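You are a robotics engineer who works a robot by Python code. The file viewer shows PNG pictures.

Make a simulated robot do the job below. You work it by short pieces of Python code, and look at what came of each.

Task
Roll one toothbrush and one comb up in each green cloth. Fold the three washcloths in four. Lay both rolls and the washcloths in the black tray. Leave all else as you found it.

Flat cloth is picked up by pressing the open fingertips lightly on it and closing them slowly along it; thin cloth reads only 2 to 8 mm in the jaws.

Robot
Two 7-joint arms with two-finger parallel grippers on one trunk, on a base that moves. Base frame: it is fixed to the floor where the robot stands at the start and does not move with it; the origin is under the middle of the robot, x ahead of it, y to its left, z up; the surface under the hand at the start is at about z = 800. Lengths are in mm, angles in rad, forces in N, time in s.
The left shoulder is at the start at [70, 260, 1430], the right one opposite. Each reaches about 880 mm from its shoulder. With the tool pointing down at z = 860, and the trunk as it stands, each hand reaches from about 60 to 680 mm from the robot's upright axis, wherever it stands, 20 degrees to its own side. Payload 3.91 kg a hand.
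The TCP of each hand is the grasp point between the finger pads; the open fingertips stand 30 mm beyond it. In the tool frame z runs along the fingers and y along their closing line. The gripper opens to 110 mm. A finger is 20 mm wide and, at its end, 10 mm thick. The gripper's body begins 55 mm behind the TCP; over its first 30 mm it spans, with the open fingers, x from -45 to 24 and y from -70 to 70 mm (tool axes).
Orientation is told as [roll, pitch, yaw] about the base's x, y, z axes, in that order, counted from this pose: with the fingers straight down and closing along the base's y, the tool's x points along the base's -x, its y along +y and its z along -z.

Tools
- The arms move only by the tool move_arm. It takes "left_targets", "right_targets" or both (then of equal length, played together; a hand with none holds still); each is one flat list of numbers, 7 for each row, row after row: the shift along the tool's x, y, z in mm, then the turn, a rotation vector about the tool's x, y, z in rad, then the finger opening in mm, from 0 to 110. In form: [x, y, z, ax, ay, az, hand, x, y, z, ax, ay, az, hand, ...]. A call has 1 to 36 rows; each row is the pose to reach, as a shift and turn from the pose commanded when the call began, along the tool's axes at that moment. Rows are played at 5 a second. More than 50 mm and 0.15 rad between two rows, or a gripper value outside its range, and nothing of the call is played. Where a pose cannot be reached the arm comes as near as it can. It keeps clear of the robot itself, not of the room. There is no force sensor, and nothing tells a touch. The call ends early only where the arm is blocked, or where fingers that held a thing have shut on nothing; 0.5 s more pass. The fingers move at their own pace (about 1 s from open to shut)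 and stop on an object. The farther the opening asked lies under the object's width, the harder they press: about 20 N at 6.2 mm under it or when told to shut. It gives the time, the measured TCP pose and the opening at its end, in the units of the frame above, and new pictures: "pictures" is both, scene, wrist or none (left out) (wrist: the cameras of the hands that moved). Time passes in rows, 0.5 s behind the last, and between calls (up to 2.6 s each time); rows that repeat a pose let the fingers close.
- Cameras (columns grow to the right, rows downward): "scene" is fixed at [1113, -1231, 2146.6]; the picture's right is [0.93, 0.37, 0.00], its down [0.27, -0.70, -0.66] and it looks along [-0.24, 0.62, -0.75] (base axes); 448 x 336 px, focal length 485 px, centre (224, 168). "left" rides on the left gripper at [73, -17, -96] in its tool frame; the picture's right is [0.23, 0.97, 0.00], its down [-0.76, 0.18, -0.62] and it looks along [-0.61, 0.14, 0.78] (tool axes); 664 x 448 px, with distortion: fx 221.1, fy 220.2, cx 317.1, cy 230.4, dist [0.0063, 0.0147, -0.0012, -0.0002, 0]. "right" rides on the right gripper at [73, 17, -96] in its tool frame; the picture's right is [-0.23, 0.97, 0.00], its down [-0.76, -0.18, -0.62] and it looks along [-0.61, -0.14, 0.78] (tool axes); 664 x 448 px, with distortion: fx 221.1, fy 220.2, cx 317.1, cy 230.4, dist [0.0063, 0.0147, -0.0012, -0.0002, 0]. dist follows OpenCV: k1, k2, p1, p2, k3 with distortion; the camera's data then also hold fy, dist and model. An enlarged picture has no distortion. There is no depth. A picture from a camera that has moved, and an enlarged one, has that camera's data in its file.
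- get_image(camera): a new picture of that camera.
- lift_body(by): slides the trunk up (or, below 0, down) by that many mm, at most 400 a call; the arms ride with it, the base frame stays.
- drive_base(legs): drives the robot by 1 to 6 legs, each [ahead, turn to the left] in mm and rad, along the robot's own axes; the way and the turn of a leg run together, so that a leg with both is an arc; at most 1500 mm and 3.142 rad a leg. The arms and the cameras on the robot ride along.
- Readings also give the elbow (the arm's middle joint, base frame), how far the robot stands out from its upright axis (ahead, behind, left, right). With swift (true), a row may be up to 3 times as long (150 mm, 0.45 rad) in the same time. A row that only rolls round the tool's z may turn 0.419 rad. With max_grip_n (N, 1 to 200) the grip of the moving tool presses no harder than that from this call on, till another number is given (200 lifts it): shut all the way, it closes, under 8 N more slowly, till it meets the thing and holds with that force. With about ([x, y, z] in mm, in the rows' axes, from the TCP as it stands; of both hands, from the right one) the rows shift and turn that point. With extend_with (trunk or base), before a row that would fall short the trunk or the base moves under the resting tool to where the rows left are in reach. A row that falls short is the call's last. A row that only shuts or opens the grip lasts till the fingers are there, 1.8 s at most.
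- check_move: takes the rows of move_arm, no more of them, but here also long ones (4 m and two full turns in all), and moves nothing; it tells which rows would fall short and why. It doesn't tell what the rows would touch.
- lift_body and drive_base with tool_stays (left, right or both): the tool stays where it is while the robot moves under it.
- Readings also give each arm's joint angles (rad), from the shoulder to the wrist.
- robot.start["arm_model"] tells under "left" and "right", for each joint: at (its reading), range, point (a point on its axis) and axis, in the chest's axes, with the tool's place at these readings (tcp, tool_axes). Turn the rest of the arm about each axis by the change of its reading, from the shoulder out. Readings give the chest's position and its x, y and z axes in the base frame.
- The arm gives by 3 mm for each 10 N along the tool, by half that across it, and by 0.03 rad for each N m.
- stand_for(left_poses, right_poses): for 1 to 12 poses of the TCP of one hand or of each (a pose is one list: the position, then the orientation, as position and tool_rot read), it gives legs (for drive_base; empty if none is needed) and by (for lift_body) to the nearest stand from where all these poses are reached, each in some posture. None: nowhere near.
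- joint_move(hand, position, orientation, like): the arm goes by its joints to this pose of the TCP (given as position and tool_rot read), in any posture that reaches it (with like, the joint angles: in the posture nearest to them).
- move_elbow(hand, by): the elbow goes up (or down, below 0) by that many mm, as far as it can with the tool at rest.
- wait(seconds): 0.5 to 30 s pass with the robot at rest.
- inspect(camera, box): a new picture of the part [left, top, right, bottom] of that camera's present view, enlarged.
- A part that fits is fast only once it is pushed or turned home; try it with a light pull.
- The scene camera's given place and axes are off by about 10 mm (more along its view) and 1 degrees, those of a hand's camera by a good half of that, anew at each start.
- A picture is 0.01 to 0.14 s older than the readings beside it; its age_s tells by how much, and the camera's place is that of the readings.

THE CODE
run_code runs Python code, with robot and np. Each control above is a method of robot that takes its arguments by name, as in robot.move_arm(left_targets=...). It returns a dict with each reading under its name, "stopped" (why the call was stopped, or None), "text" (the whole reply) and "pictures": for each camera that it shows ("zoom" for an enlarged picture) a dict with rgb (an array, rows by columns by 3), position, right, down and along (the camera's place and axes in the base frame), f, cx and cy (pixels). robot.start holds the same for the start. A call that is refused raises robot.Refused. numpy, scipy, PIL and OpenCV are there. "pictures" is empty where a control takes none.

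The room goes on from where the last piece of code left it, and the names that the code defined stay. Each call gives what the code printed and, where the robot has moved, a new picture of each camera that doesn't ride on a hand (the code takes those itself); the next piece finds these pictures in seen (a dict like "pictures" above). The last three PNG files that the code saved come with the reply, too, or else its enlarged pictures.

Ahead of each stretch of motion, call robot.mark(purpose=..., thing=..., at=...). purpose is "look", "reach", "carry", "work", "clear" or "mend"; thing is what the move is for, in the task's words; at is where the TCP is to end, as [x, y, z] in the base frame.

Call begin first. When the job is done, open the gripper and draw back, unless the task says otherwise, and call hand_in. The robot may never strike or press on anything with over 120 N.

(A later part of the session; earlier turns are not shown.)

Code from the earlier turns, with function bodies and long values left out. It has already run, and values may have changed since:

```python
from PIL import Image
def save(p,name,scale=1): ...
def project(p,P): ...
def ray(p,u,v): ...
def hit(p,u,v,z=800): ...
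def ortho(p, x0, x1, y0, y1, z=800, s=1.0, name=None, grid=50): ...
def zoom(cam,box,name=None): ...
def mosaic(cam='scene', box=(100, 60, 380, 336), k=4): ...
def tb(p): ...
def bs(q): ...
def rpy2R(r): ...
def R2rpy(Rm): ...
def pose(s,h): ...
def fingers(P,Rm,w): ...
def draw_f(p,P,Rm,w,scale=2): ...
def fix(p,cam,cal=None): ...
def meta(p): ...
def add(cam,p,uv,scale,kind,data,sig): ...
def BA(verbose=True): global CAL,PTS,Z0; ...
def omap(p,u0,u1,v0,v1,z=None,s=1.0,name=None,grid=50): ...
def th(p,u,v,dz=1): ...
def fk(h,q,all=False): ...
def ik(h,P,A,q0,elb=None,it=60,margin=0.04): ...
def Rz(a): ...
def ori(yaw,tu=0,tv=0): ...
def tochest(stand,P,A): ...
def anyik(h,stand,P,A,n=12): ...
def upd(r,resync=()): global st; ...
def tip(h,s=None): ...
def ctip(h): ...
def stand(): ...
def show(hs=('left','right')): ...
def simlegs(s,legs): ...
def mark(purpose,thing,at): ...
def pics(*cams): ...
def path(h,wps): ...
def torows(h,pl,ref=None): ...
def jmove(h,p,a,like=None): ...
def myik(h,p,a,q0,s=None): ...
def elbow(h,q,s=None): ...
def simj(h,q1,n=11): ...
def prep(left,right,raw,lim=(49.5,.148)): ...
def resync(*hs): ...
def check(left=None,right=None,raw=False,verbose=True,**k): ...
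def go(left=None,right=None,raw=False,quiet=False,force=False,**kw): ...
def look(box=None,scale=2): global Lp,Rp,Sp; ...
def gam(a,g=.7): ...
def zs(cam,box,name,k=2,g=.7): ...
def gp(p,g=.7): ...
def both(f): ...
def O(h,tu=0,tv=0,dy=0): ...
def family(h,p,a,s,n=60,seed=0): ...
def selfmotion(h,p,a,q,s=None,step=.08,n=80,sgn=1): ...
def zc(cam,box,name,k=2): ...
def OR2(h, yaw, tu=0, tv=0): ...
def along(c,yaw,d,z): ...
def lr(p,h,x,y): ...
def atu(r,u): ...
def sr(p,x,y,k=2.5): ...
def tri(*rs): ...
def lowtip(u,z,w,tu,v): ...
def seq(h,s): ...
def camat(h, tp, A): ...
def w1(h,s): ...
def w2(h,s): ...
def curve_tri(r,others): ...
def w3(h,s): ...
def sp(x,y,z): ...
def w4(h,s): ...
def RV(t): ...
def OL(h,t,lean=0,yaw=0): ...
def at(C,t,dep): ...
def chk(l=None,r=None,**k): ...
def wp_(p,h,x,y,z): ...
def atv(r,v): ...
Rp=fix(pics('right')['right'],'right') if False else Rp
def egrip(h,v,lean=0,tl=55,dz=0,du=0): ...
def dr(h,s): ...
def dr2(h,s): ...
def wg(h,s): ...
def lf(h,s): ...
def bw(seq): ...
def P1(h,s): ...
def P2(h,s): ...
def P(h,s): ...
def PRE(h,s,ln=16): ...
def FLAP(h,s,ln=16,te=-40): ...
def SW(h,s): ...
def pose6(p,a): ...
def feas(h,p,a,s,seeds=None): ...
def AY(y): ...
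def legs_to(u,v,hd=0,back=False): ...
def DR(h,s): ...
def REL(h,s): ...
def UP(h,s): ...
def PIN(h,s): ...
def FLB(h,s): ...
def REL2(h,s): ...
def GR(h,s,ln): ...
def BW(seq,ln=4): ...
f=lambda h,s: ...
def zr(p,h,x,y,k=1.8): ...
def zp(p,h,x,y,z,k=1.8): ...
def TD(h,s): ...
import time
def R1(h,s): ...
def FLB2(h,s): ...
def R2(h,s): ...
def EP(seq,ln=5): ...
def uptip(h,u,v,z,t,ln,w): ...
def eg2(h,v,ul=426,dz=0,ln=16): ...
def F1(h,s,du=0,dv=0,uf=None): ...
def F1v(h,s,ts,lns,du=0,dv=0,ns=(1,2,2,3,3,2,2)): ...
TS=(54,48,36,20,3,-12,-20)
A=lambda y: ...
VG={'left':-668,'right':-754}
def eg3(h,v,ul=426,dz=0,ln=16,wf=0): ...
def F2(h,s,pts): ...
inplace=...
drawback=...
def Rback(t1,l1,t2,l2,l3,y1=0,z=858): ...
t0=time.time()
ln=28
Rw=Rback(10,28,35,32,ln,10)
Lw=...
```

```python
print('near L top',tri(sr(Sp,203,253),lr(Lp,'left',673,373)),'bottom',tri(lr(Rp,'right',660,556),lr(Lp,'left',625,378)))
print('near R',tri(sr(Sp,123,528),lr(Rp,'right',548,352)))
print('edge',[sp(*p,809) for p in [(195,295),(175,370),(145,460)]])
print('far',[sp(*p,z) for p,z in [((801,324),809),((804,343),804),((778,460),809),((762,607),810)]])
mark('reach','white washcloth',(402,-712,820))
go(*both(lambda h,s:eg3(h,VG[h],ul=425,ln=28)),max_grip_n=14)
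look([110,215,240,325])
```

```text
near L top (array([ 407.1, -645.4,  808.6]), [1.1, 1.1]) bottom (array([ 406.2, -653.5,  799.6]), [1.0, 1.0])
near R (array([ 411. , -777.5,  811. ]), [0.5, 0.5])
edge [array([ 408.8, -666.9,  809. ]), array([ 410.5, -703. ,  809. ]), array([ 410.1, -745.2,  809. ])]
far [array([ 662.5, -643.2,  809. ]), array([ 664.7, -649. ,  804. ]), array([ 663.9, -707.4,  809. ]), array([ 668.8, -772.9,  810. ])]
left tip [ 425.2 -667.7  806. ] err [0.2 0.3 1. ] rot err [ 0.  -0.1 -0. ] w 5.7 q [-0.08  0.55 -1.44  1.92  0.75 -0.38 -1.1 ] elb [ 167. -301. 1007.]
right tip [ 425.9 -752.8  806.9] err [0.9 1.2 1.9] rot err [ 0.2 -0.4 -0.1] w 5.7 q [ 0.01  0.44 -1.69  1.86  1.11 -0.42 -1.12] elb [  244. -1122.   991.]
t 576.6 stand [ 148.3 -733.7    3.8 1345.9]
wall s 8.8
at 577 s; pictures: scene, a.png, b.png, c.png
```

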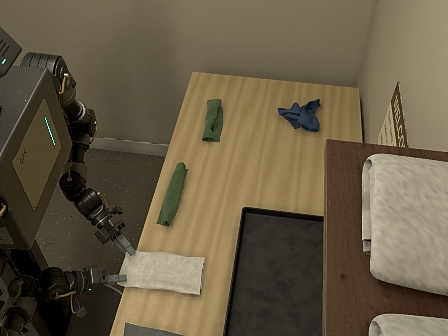

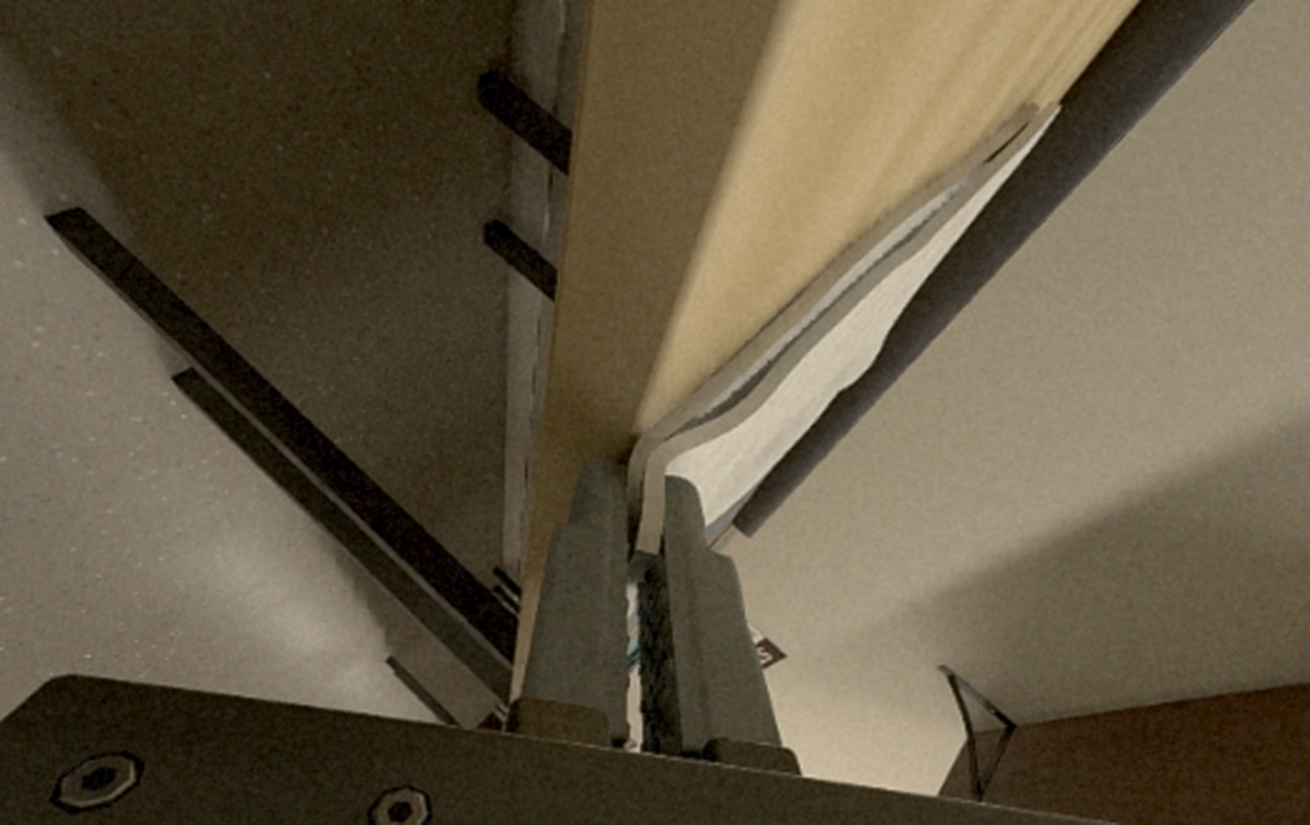

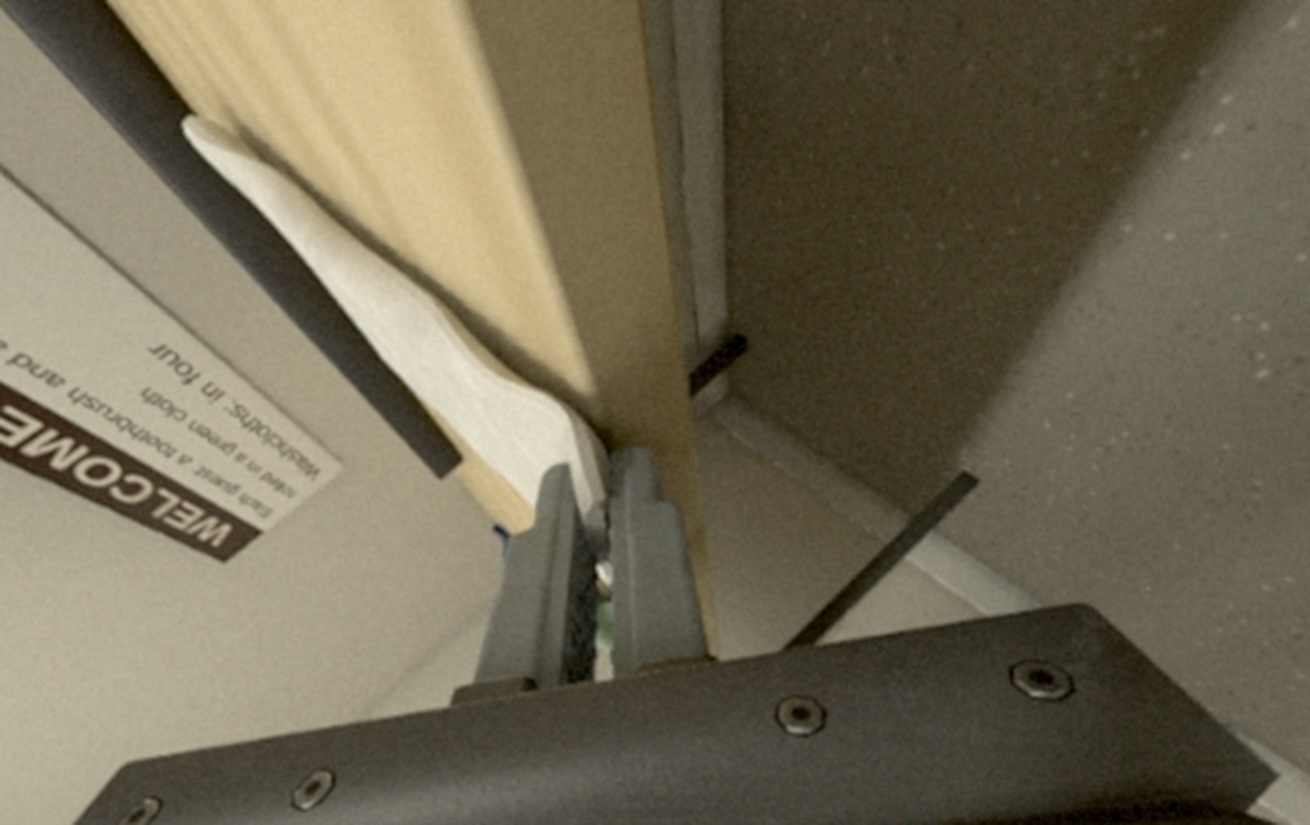

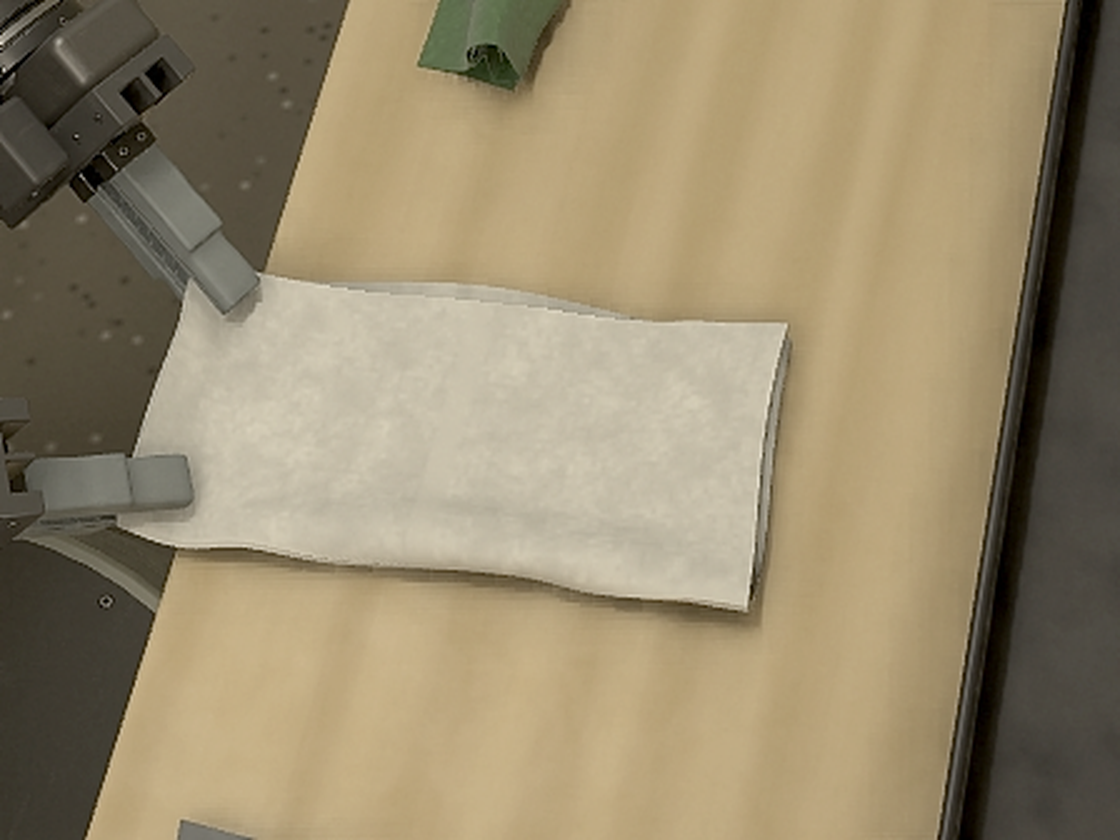

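```python
P2=[(428,814,54,1,0),(444,838,48,2,.1),(477,873,36,2,.3),(524,894,20,3,.5),(575,886,3,3,.75),(614,857,-12,2,1),(631,829,-20,2,1)]
def F2b(h,s,du=0,dv=0,ln=28): return [((u+k*du,VG[h]+k*dv,z),OL(h,t,ln),0,n) for u,z,t,n,k in P2]
W=both(lambda h,s:F2b(h,s,du={'left':0,'right':3}[h],dv=3))
print(chk(*W))
mark('work','white washcloth',(642,-708,854))
go(*W)
look([120,215,250,325])
```

```text
(True, '15 rows: every row is in reach')
left tip [ 630.8 -664.9  830.1] err [-0.2  0.1  1.1] rot err [ 0.2 -0.2  0.2] w 5.7 q [ 1.07  0.17 -1.51  0.93 -1.21  0.22  0.7 ] elb [ 531. -414. 1167.]
right tip [ 633.5 -750.   829.8] err [-0.5  1.   0.8] rot err [ 0.2 -0.3  0.2] w 6.0 q [ 1.09  0.29 -1.61  1.14 -1.04  0.23  0.94] elb [  568. -1044.  1173.]
t 580.6 stand [ 147.8 -733.4    3.8 1346.5]
wall s 33.3
at 581 s; pictures: scene, a.png, b.png, c.png
```

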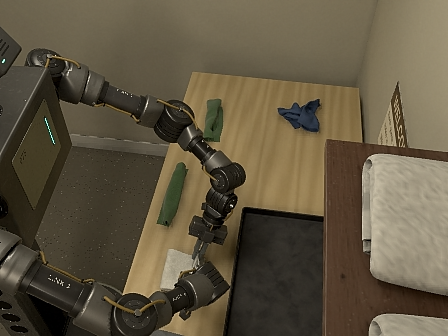

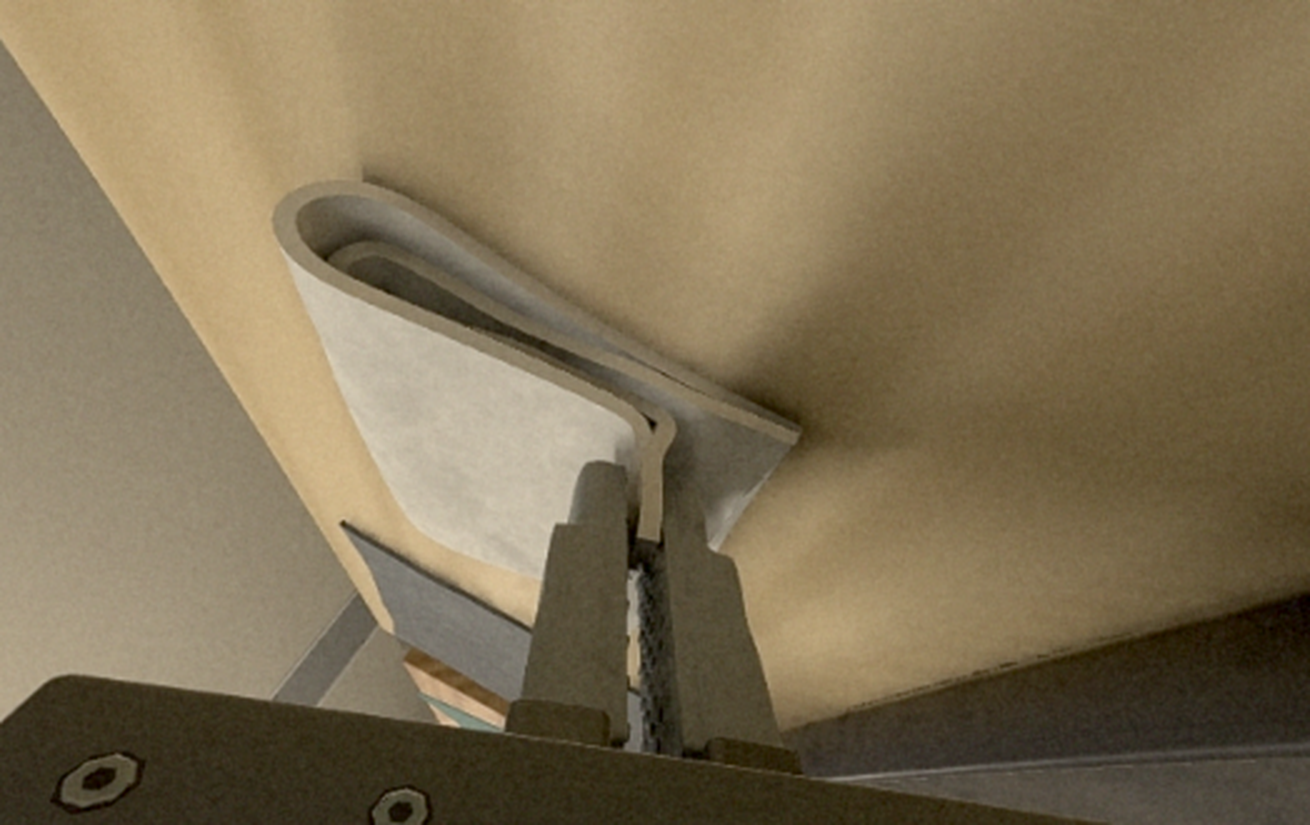

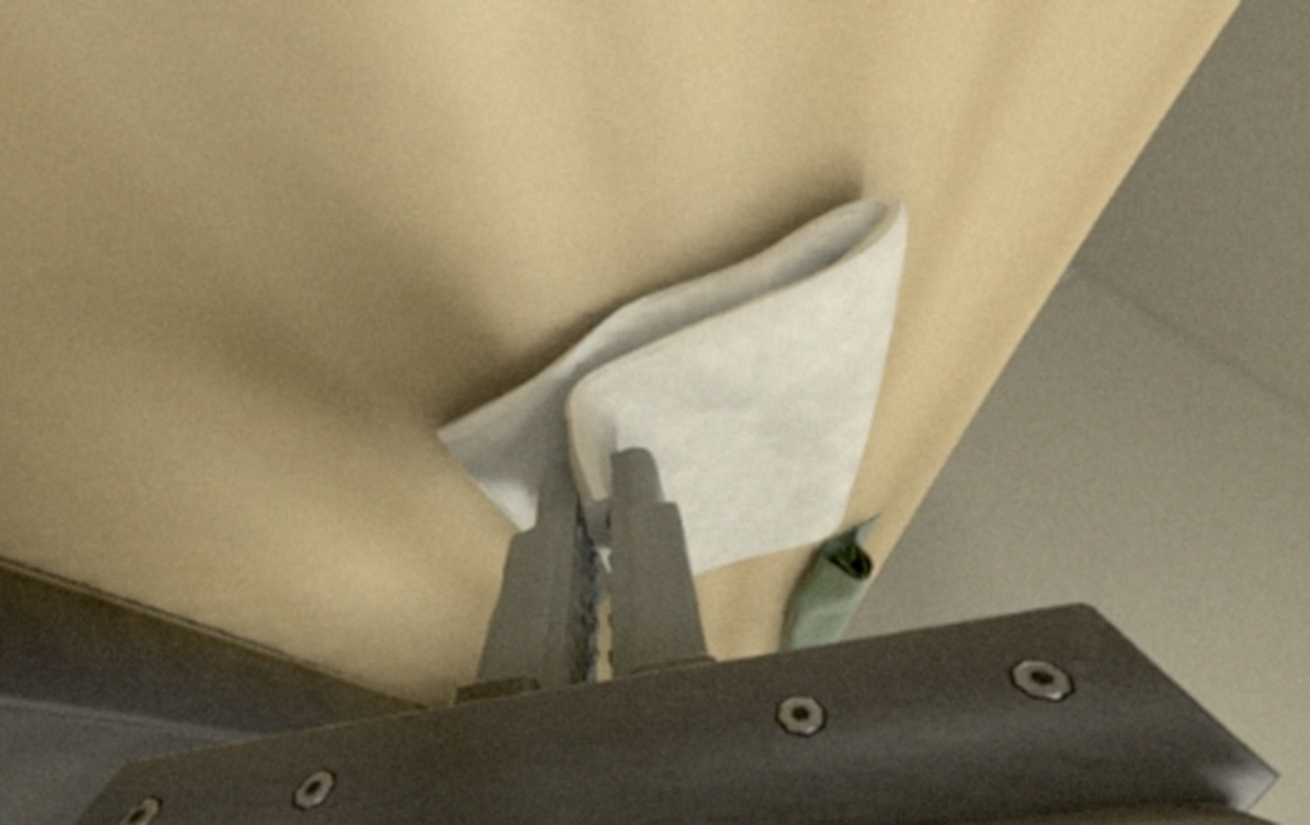

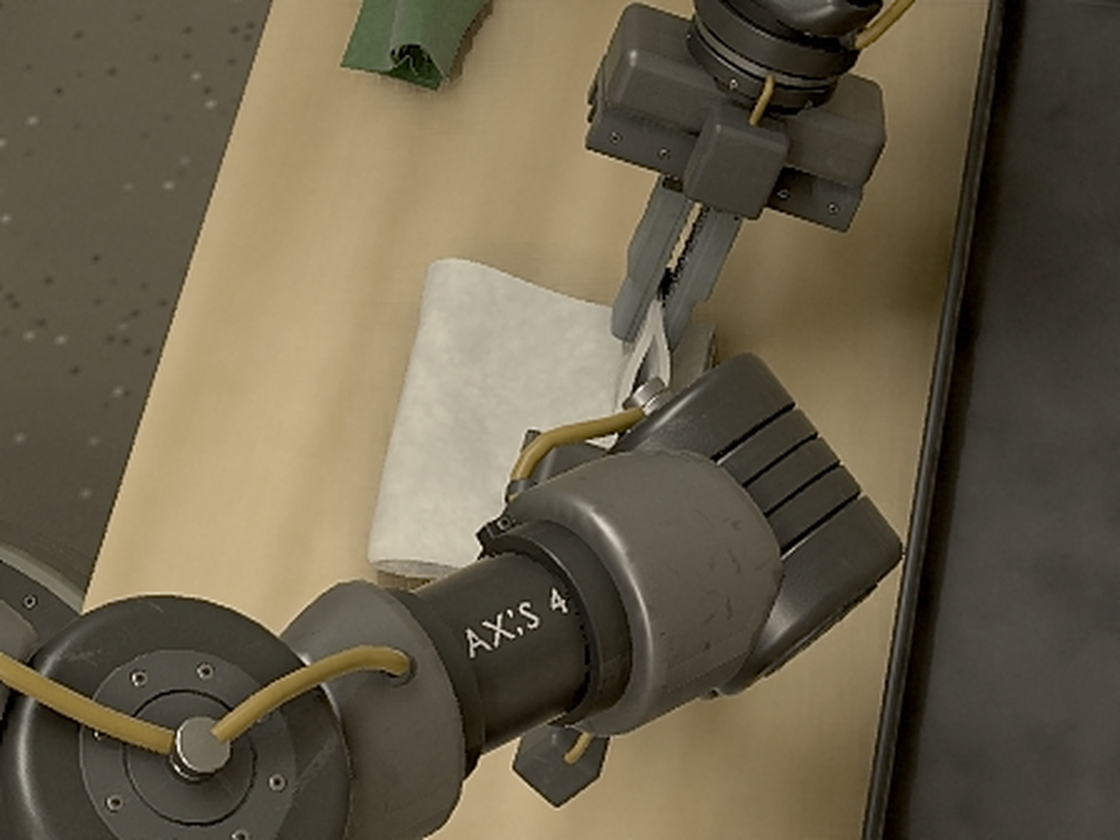

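```python
print('bottom corners',wp_(Lp,'left',798,437,809),wp_(Rp,'right',438,434,810))
Lw=[((631,-665,830),OL('left',-20,28),24,2),((642,-655,860),OL('left',-18,28),32,2),((630,-665,872),OL('left',-10,22),50,2),((606,-700,852),OL('left',0,12),70,3)]
Rw=[((634,-751,830),OL('right',-20,28),24,2),((645,-765,860),OL('right',-18,28),32,2),((615,-810,890),OL('right',-6,28),46,2),((530,-840,915),OL('right',14,28),64,3)]
print(chk(Lw,Rw))
mark('clear','white washcloth',(606,-694,881))
go(Lw,Rw)
look([120,215,250,325])
```

```text
bottom corners [ 655.5 -640.6  809. ] [ 662.1 -773.   810. ]
(True, '9 rows: every row is in reach')
left tip [ 606.  -700.5  852.4] err [-0.  -0.5  0.4] rot err [-0.  -0.1  0.1] w 69.9 q [ 1.1   0.16 -1.56  1.47 -1.24 -0.38  1.13] elb [ 535. -418. 1175.]
right tip [ 529.3 -839.4  915.3] err [-0.7  0.6  0.3] rot err [-0.   0.2 -0.2] w 64.0 q [ 0.96  0.8  -1.57  2.28 -0.83 -0.7   1.04] elb [  486. -1224.  1184.]
t 584.1 stand [ 149.  -733.2    3.8 1346.7]
wall s 11.3
at 584 s; pictures: scene, a.png, b.png, c.png
```

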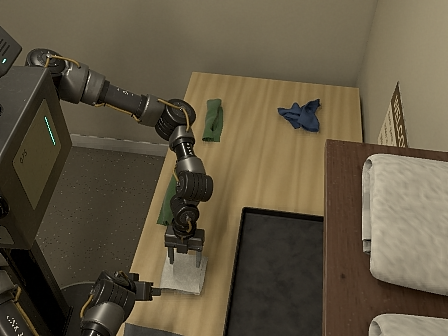

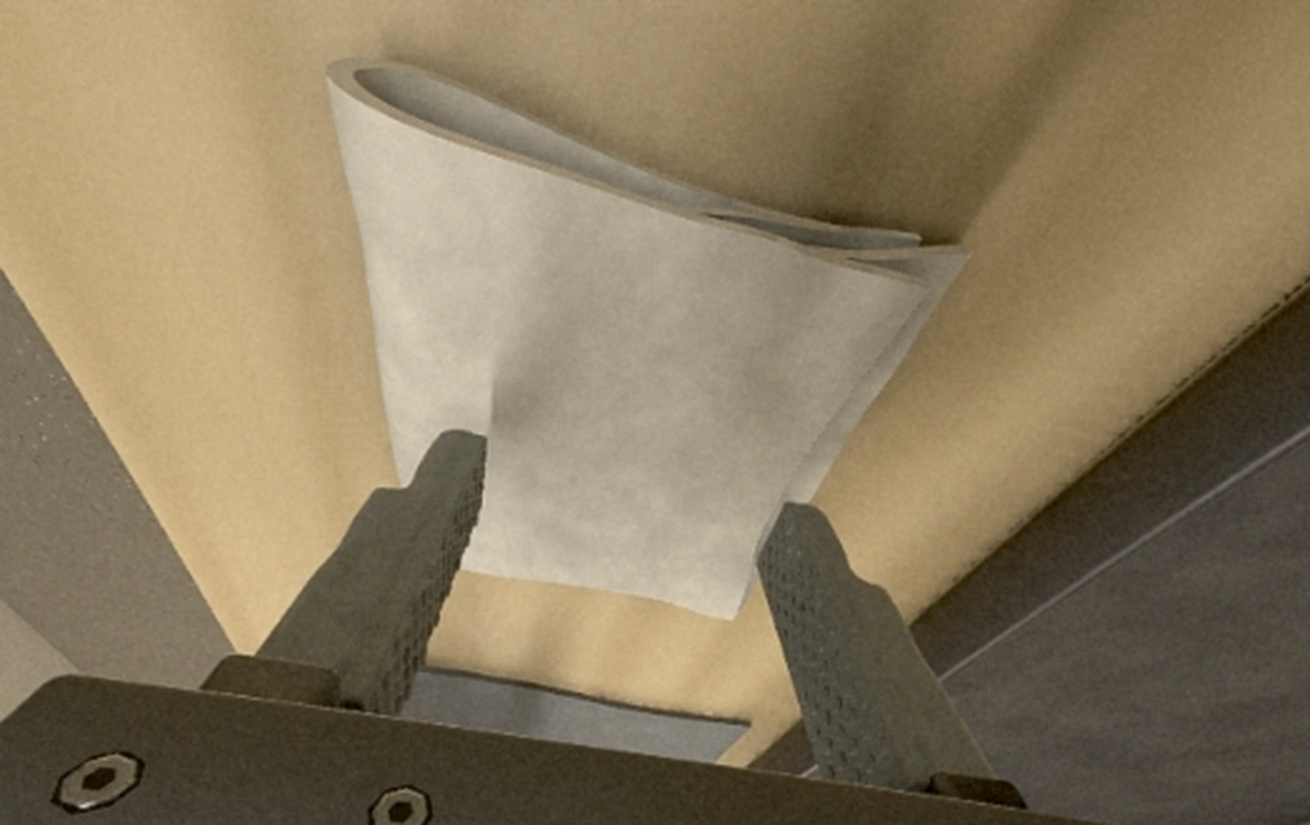

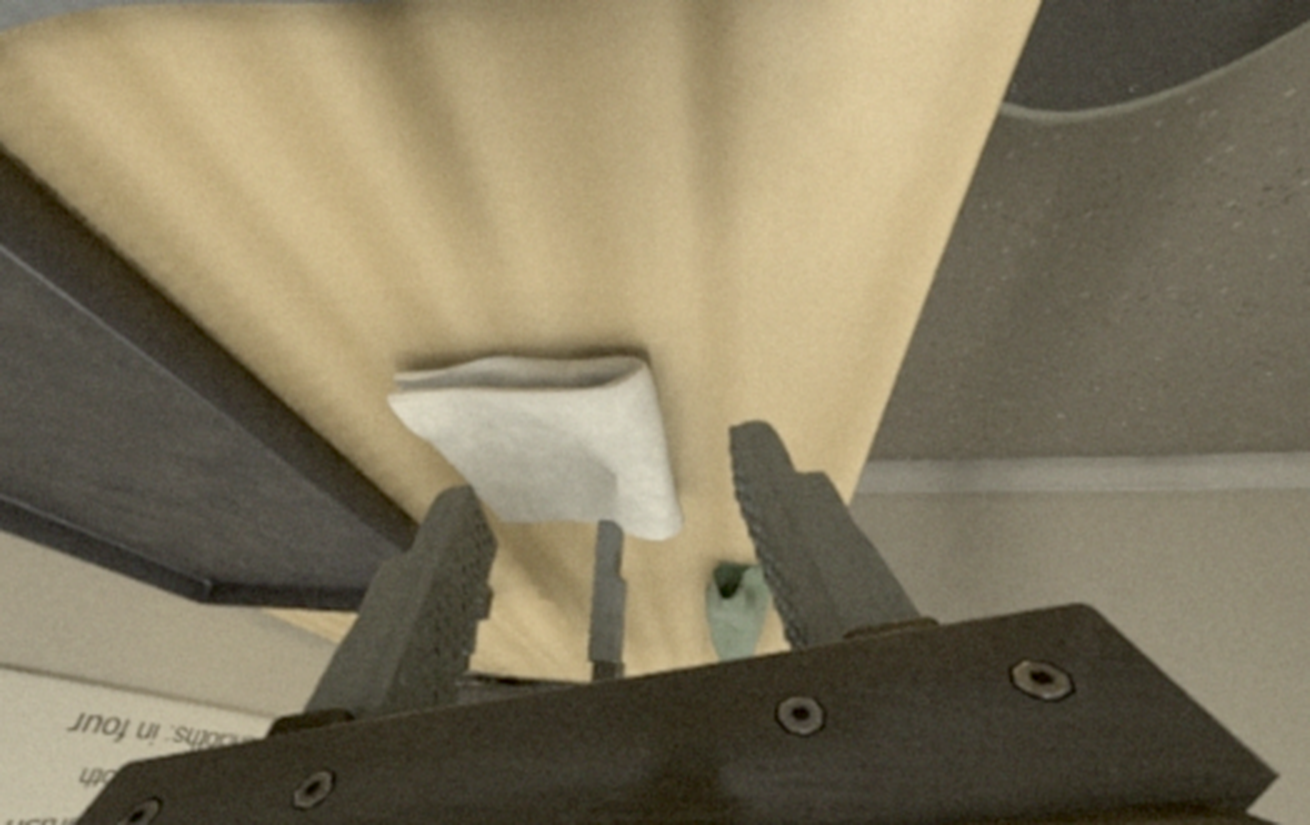

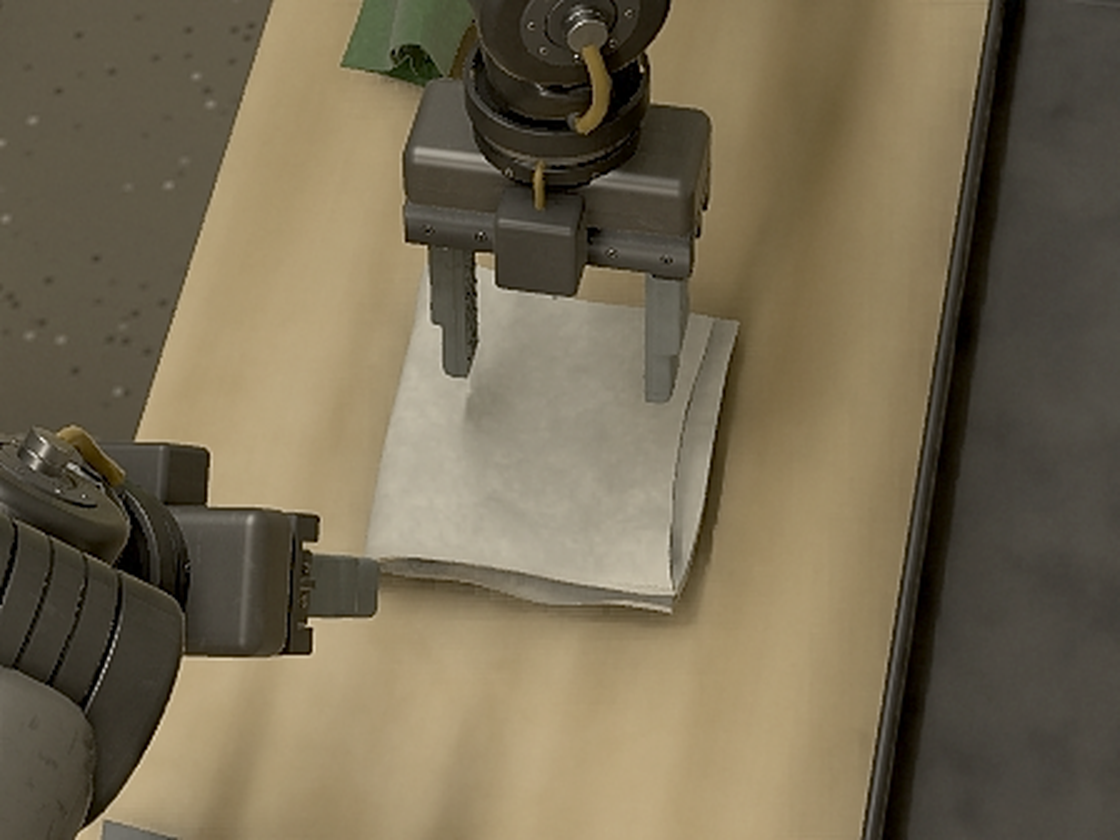

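```python
print([sp(*p,z) for p,z in [((740,322),813),((712,320),817),((672,590),819),((672,612),806),((367,560),815),((410,350),818)]])
A=OL('left',0,10)
mark('work','white washcloth',(470,-620,842))
Lw=[((602,-708,824),A,56,2),((602,-708,812.5),A,56,2),((597,-705,812.5),A,56,1),((535,-666,812.5),A,56,5),((470,-625,812.5),A,56,5)]
Rw=[((490,-842,925),OL('right',28,26),72,4),((470,-842,930),OL('right',42,22),84,5)]
print(chk(Lw,Rw))
go(Lw,Rw)
look([110,200,240,310])
```

```text
[array([ 669.2, -643.7,  813. ]), array([ 658. , -646.8,  817. ]), array([ 663.3, -771. ,  819. ]), array([ 663.5, -773.8,  806. ]), array([ 541.2, -774. ,  815. ]), array([ 537.4, -679.9,  818. ])]
(True, '15 rows: every row is in reach')
left tip [ 470.1 -626.2  814.6] err [ 0.1 -1.2  2.1] rot err [ 0.1 -0.3  0.2] w 55.9 q [ 0.94  0.38 -1.67  1.93 -1.25 -0.64  1.35] elb [ 484. -339. 1130.]
right tip [ 470.1 -841.2  930. ] err [0.1 0.8 0. ] rot err [-0.3 -0.2 -0.1] w 85.0 q [-0.59  0.15 -0.3   2.48 -0.16 -1.07 -1.18] elb [   56. -1048.  1017.]
t 588.1 stand [ 148.4 -733.9    3.8 1345.9]
wall s 17.5
at 588 s; pictures: scene, a.png, b.png, c.png
```

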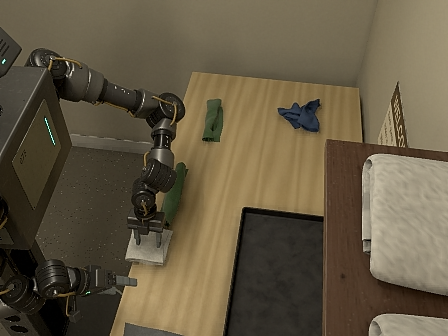

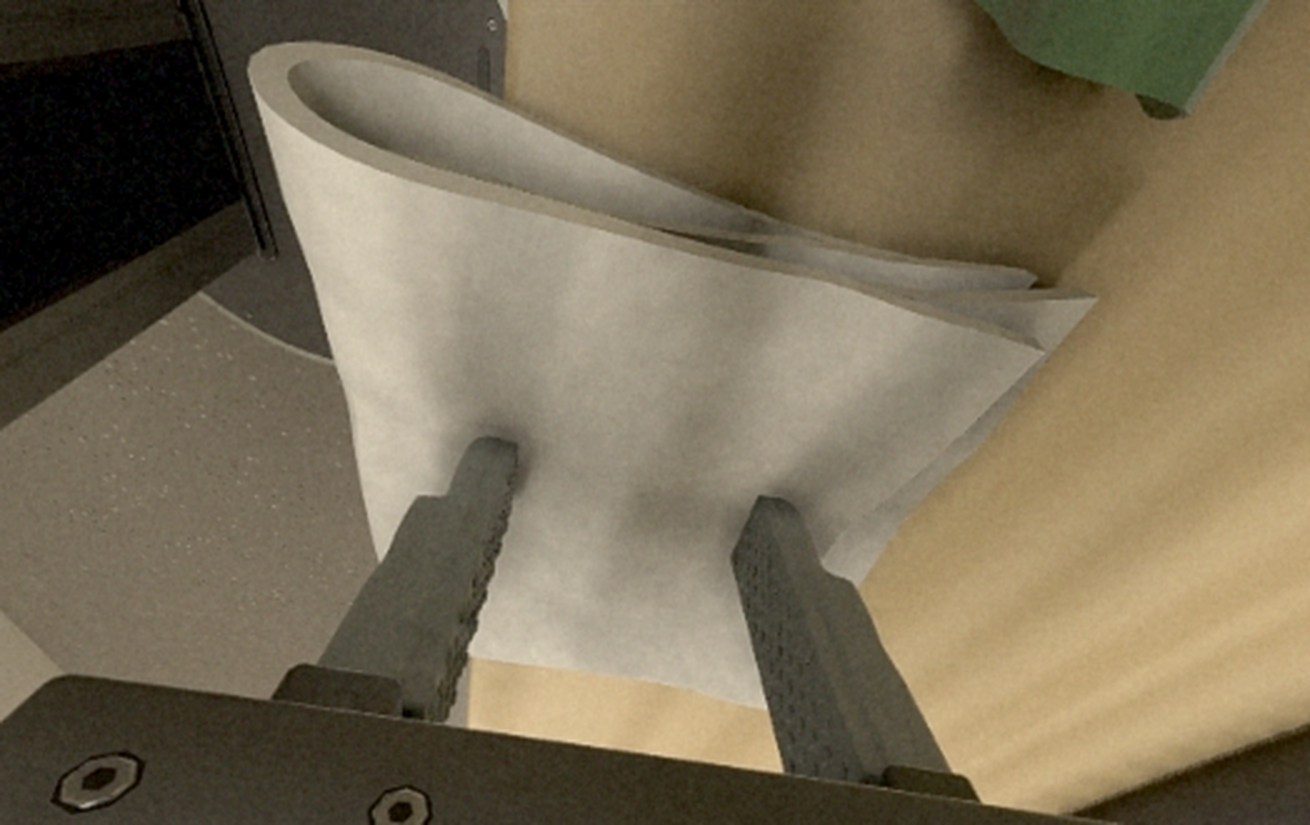

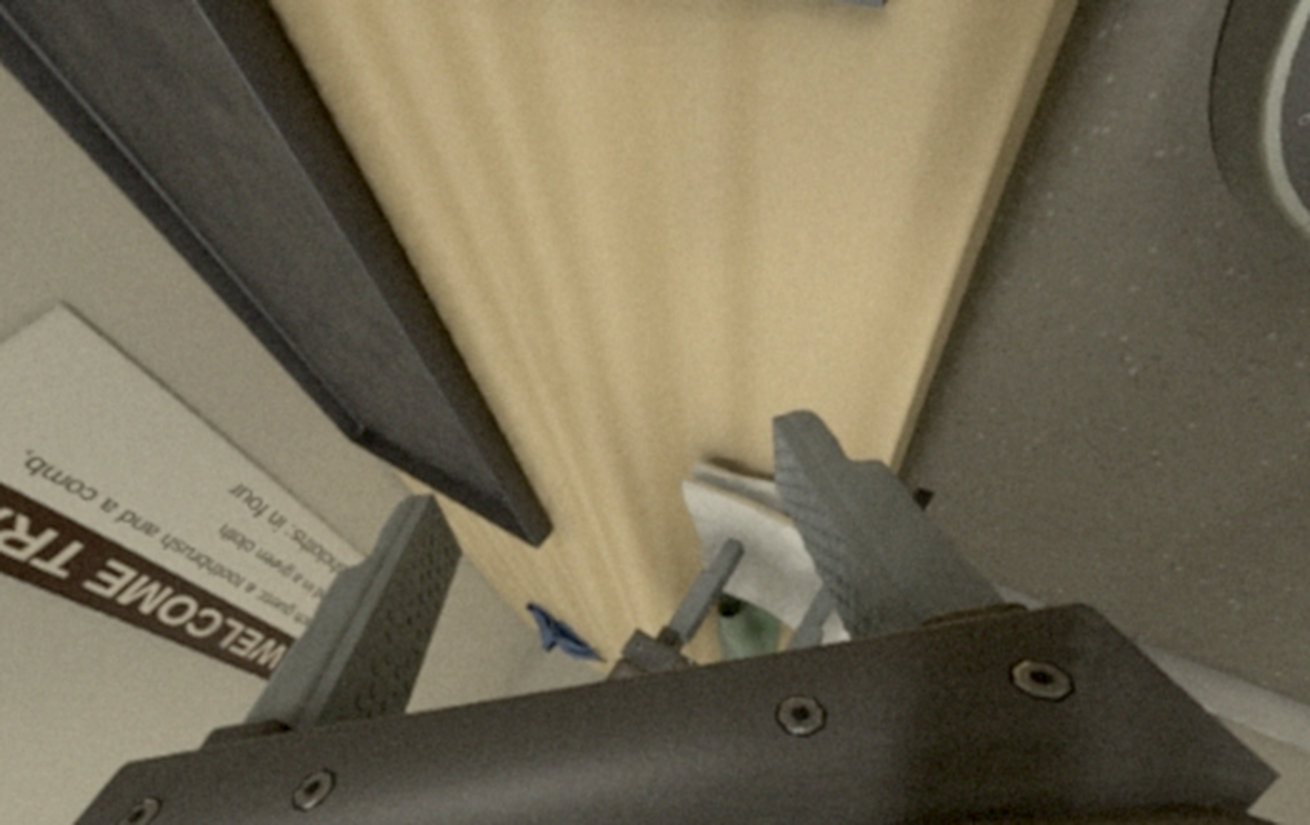

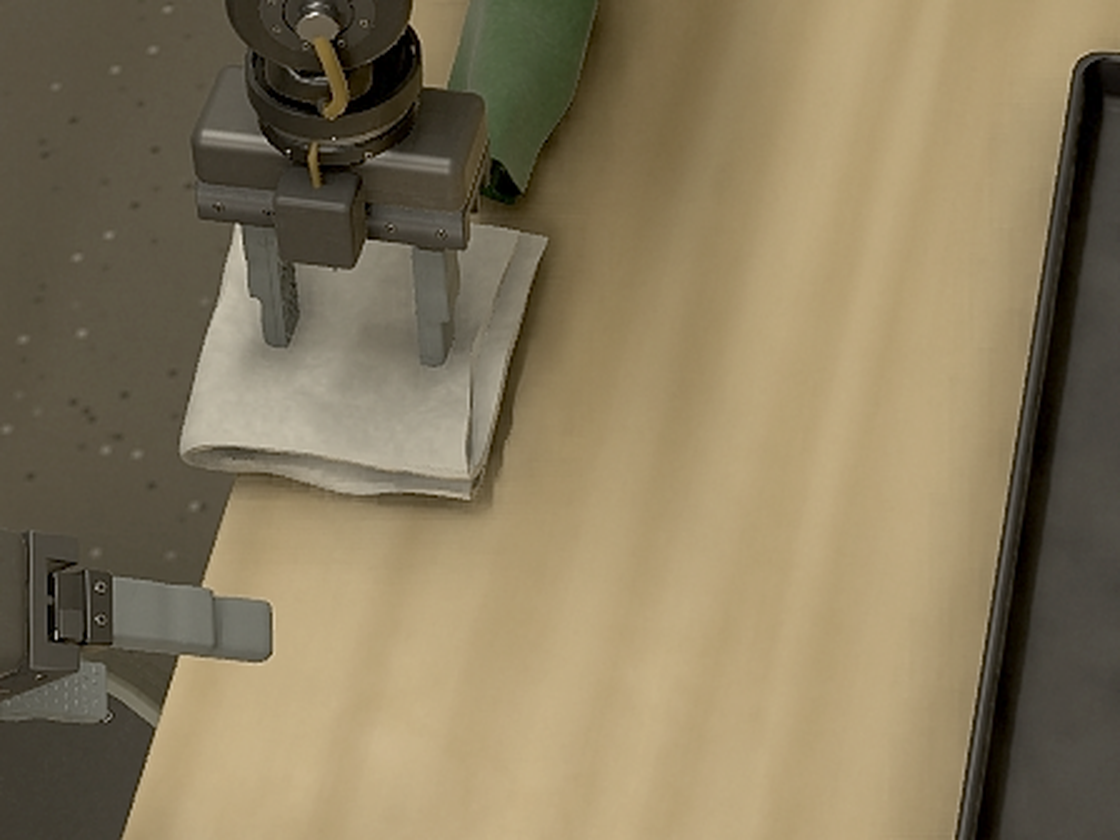

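```python
print('white',[sp(*p,z) for p,z in [((548,238),813),((470,480),816),((181,452),812),((236,228),820)]])
mark('reach','grey washcloth',(436,-1015,792))
Lw=[((470,-625,835),OL('left',0,10),60,2),((465,-622,885),OL('left',14,24),70,3),((455,-624,925),OL('left',42,22),84,4)]
print(chk(Lw,None)); go(Lw,None)
r=robot.drive_base(legs=legs_to(138,-1015)); upd(r,('left','right')); show()
Lp,Rp=pics('left','right'); Image.fromarray(gam(Lp['rgb'],.7)).resize((1328,896),Image.LANCZOS).save('a.png'); Image.fromarray(gam(Rp['rgb'],.7)).resize((1328,896),Image.LANCZOS).save('b.png')
```

```text
white [array([ 537.7, -562.7,  813. ]), array([ 531.9, -686.8,  816. ]), array([ 409.6, -689.2,  812. ]), array([ 404.7, -582.2,  820. ])]
(True, '11 rows: every row is in reach')
left tip [ 454.9 -623.8  925.3] err [-0.1  0.2  0.3] rot err [ 0.3  0.1 -0. ] w 83.7 q [-0.5   0.2  -0.41  2.44 -0.19 -1.1  -1.14] elb [  44. -417. 1004.]
t 591.3 stand [ 149.4 -732.7    3.8 1345.9]
wall s 7.8
left tip [ 461.6 -911.6  925.8] err [0. 0. 0.] rot err [0. 0. 0.] w 83.7 q [-0.5   0.19 -0.41  2.44 -0.2  -1.1  -1.14] elb [  55. -696. 1004.]
right tip [  471.8 -1128.3   930.3] err [0. 0. 0.] rot err [0. 0. 0.] w 85.0 q [-0.58  0.15 -0.3   2.48 -0.16 -1.07 -1.16] elb [   54. -1325.  1016.]
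t 601.0 stand [  153.1 -1012.3     2.3  1345.8]
at 601 s; pictures: scene, a.png, b.png
```

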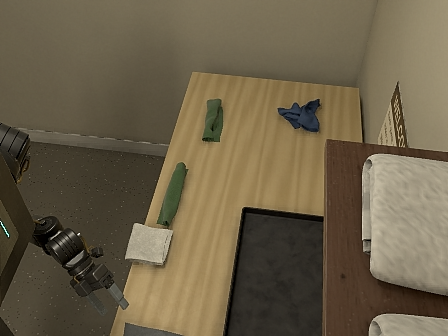

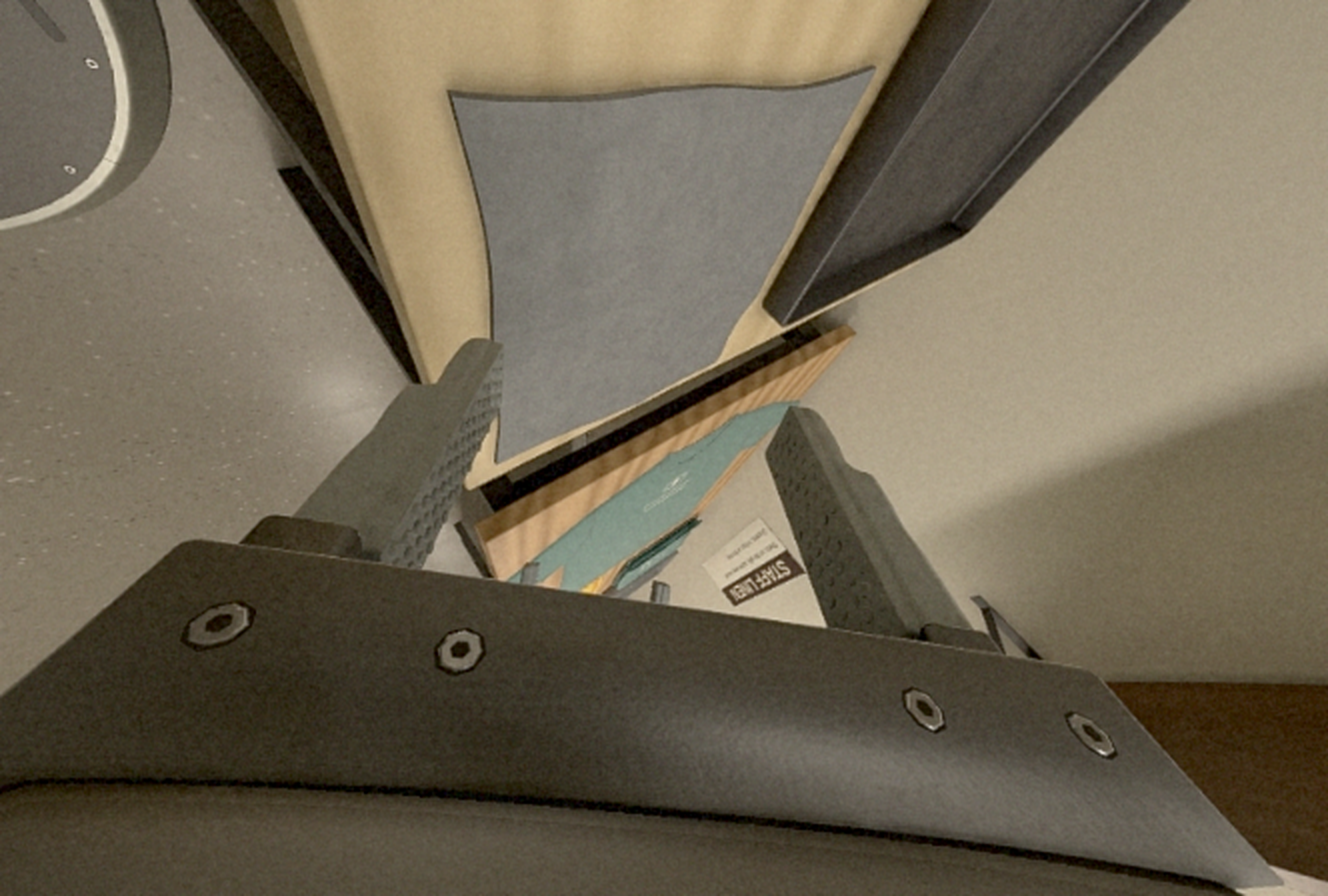

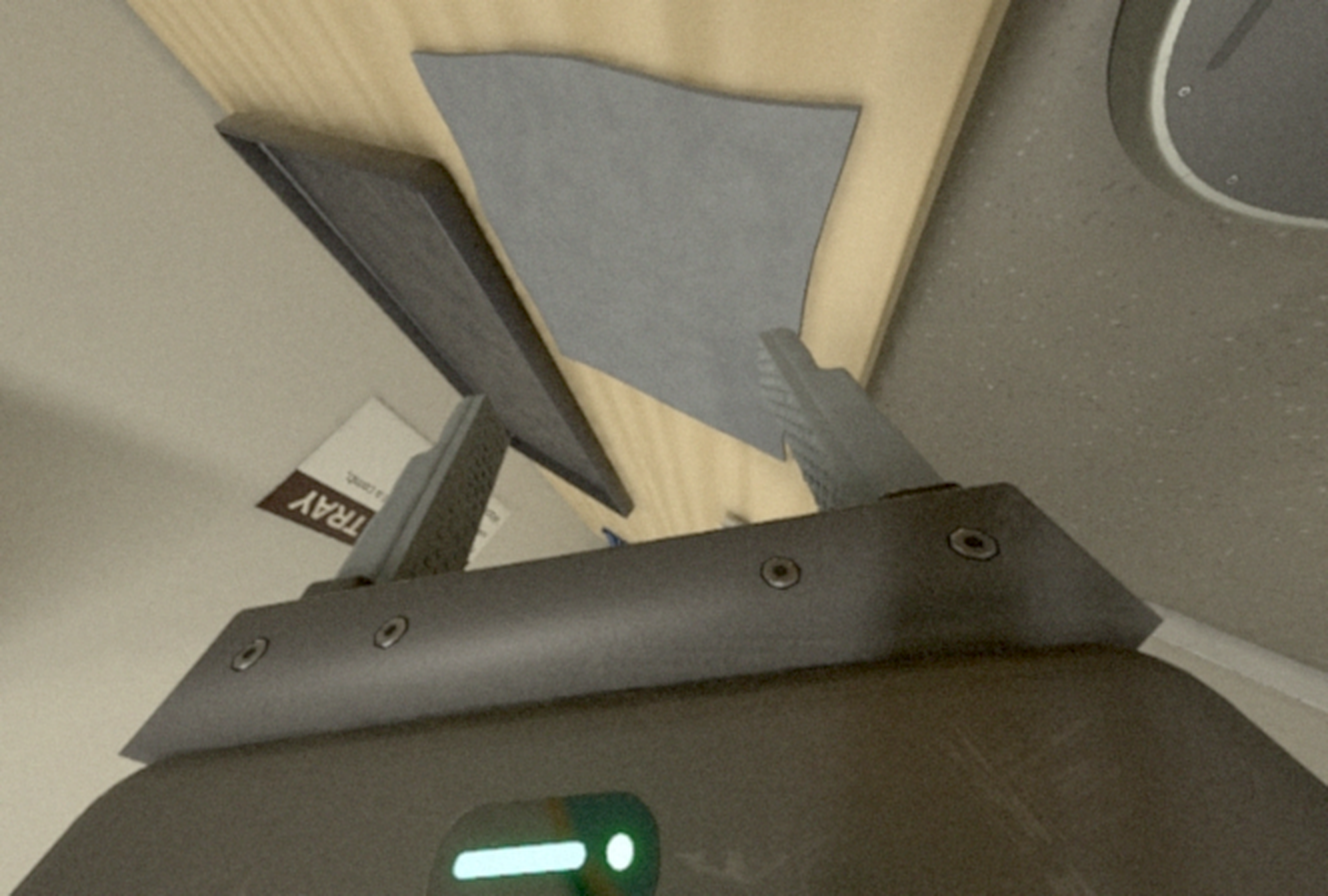

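```python
def fr(p,h,x,y): q=fix(p,h); return tb(q['position']),tb(ray(q,x/2,y/2))
def fp(p,h,x,y,z): o,d=fr(p,h,x,y); return (o+d*(z-o[2])/d[2]).round(1)
print('nl',tri(fr(Lp,'left',453,96),fr(Rp,'right',784,461)),fp(Lp,'left',453,96,804))
print('fl',tri(fr(Lp,'left',875,69),fr(Rp,'right',561,354)),fp(Lp,'left',875,69,804))
print('nr',tri(fr(Lp,'left',497,463),fr(Rp,'right',859,109)),fp(Rp,'right',859,109,804))
print('fr',tri(fr(Lp,'left',718,360),fr(Rp,'right',412,54)),fp(Rp,'right',412,54,804))
print('near edge L',[fp(Lp,'left',*p,804) for p in [(464,140),(480,200),(490,270)]],'R',[fp(Rp,'right',*p,804) for p in [(846,150),(832,195),(812,270)]])
print('far edge L',[fp(Lp,'left',*p,804) for p in [(852,110),(822,170),(785,250)]],'R',[fp(Rp,'right',*p,804) for p in [(440,110),(470,175),(500,250)]])
print('sides',[fp(Lp,'left',*p,804) for p in [(570,102),(720,90)]],[fp(Rp,'right',*p,804) for p in [(720,97),(560,60)]])
print('rim',[fp(Lp,'left',*p,799.5) for p in [(330,60),(400,280)]],[fp(Rp,'right',*p,799.5) for p in [(975,60),(880,330)]])
print('table end',fp(Lp,'left',467,488,799.5),fp(Lp,'left',700,368,799.5),fp(Lp,'left',850,297,799.5))
print('tray near R',tri(fr(Lp,'left',785,325),fr(Rp,'right',432,190)),'far R',tri(fr(Lp,'left',968,232),fr(Rp,'right',217,127)))
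print('tray floor far R',tri(fr(Lp,'left',950,224),fr(Rp,'right',262,143)))
```

```text
nl (array([ 467.3, -887.8,  802.5]), [1.8, 1.8]) [ 464.8 -886.8  804. ]
fl (array([ 732.2, -902.3,  801. ]), [1.6, 1.6]) [ 723.1 -899.9  804. ]
nr (array([  457. , -1146.1,   802.1]), [0.0, 0.0]) [  456.3 -1147.    804. ]
fr (array([  723.4, -1159.4,   801. ]), [0.2, 0.2]) [  717.6 -1160.7   804. ]
near edge L [array([ 466.3, -900. ,  804. ]), array([ 469.4, -922.4,  804. ]), array([ 470. , -956.4,  804. ])] R [array([  458.4, -1134.1,   804. ]), array([  461. , -1117.2,   804. ]), array([  465.2, -1080.6,   804. ])]
far edge L [array([ 721.7, -919.7,  804. ]), array([ 724.2, -955.7,  804. ]), array([  733.3, -1021.8,   804. ])] R [array([  718.8, -1133.7,   804. ]), array([  723.7, -1093.9,   804. ]), array([  738.6, -1030.3,   804. ])]
sides [array([ 510.7, -892.7,  804. ]), array([ 594. , -896.6,  804. ])] [array([  511.2, -1149. ,   804. ]), array([  595.9, -1160. ,   804. ])]
rim [array([ 432.6, -878.2,  799.5]), array([ 430.7, -952.6,  799.5])] [array([  427.6, -1157.3,   799.5]), array([  428.7, -1051. ,   799.5])]
table end [  428.3 -1168.8   799.5] [  698.1 -1160.8   799.5] [  983.8 -1171.2   799.5]
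tray near R (array([  751.7, -1090.8,   828.6]), [4.9, 4.9]) far R (array([ 1140.5, -1099.5,   826.9]), [0.1, 0.1])
tray floor far R (array([ 1089.4, -1083.6,   813.4]), [0.1, 0.1])
at 601 s; pictures: none, as the robot has not moved
```

```python
VG={'left':-911,'right':-1122.5}; UR={'left':491,'right':484.5}
def RAKE(h,ln,ue=436,w=96):
    return [uptip(h,UR[h]-2,VG[h],850,45,ln,w)+(3,),uptip(h,UR[h],VG[h],812,45,ln,w)+(2,),uptip(h,UR[h],VG[h],800.0,45,ln,w)+(2,),uptip(h,UR[h]-2,VG[h],800.0,45,ln,w)+(1,),uptip(h,(UR[h]+ue)/2,VG[h],800.0,45,ln,w)+(3,),uptip(h,ue,VG[h],800.0,45,ln,w)+(3,)]
for ln,LS_ in [(16,(16,19,24,28,27,21,16)),(22,(22,24,28,32,30,26,22)),(28,(28,)*7),(28,(28,30,33,36,34,30,28))]:
    def Wf(h,s):
        r=RAKE(h,ln); e=eg2(h,VG[h],424.5,ln=ln)
        return [r[0],r[2][:3]+(2,),r[5][:3]+(2,),e[1][:3]+(2,),e[-1][:3]+(2,)]+F1v(h,s,TS,LS_)
    ok,t=chk(*both(Wf)); print(ln,LS_,ok,[l[:170] for l in t.split('\n')])
```

```text
16 (16, 19, 24, 28, 27, 21, 16) True ['26 rows: every row is in reach']
22 (22, 24, 28, 32, 30, 26, 22) True ['26 rows: every row is in reach']
28 (28, 28, 28, 28, 28, 28, 28) True ['26 rows: every row is in reach']
28 (28, 30, 33, 36, 34, 30, 28) True ['26 rows: every row is in reach']
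at 601 s; pictures: scene
```

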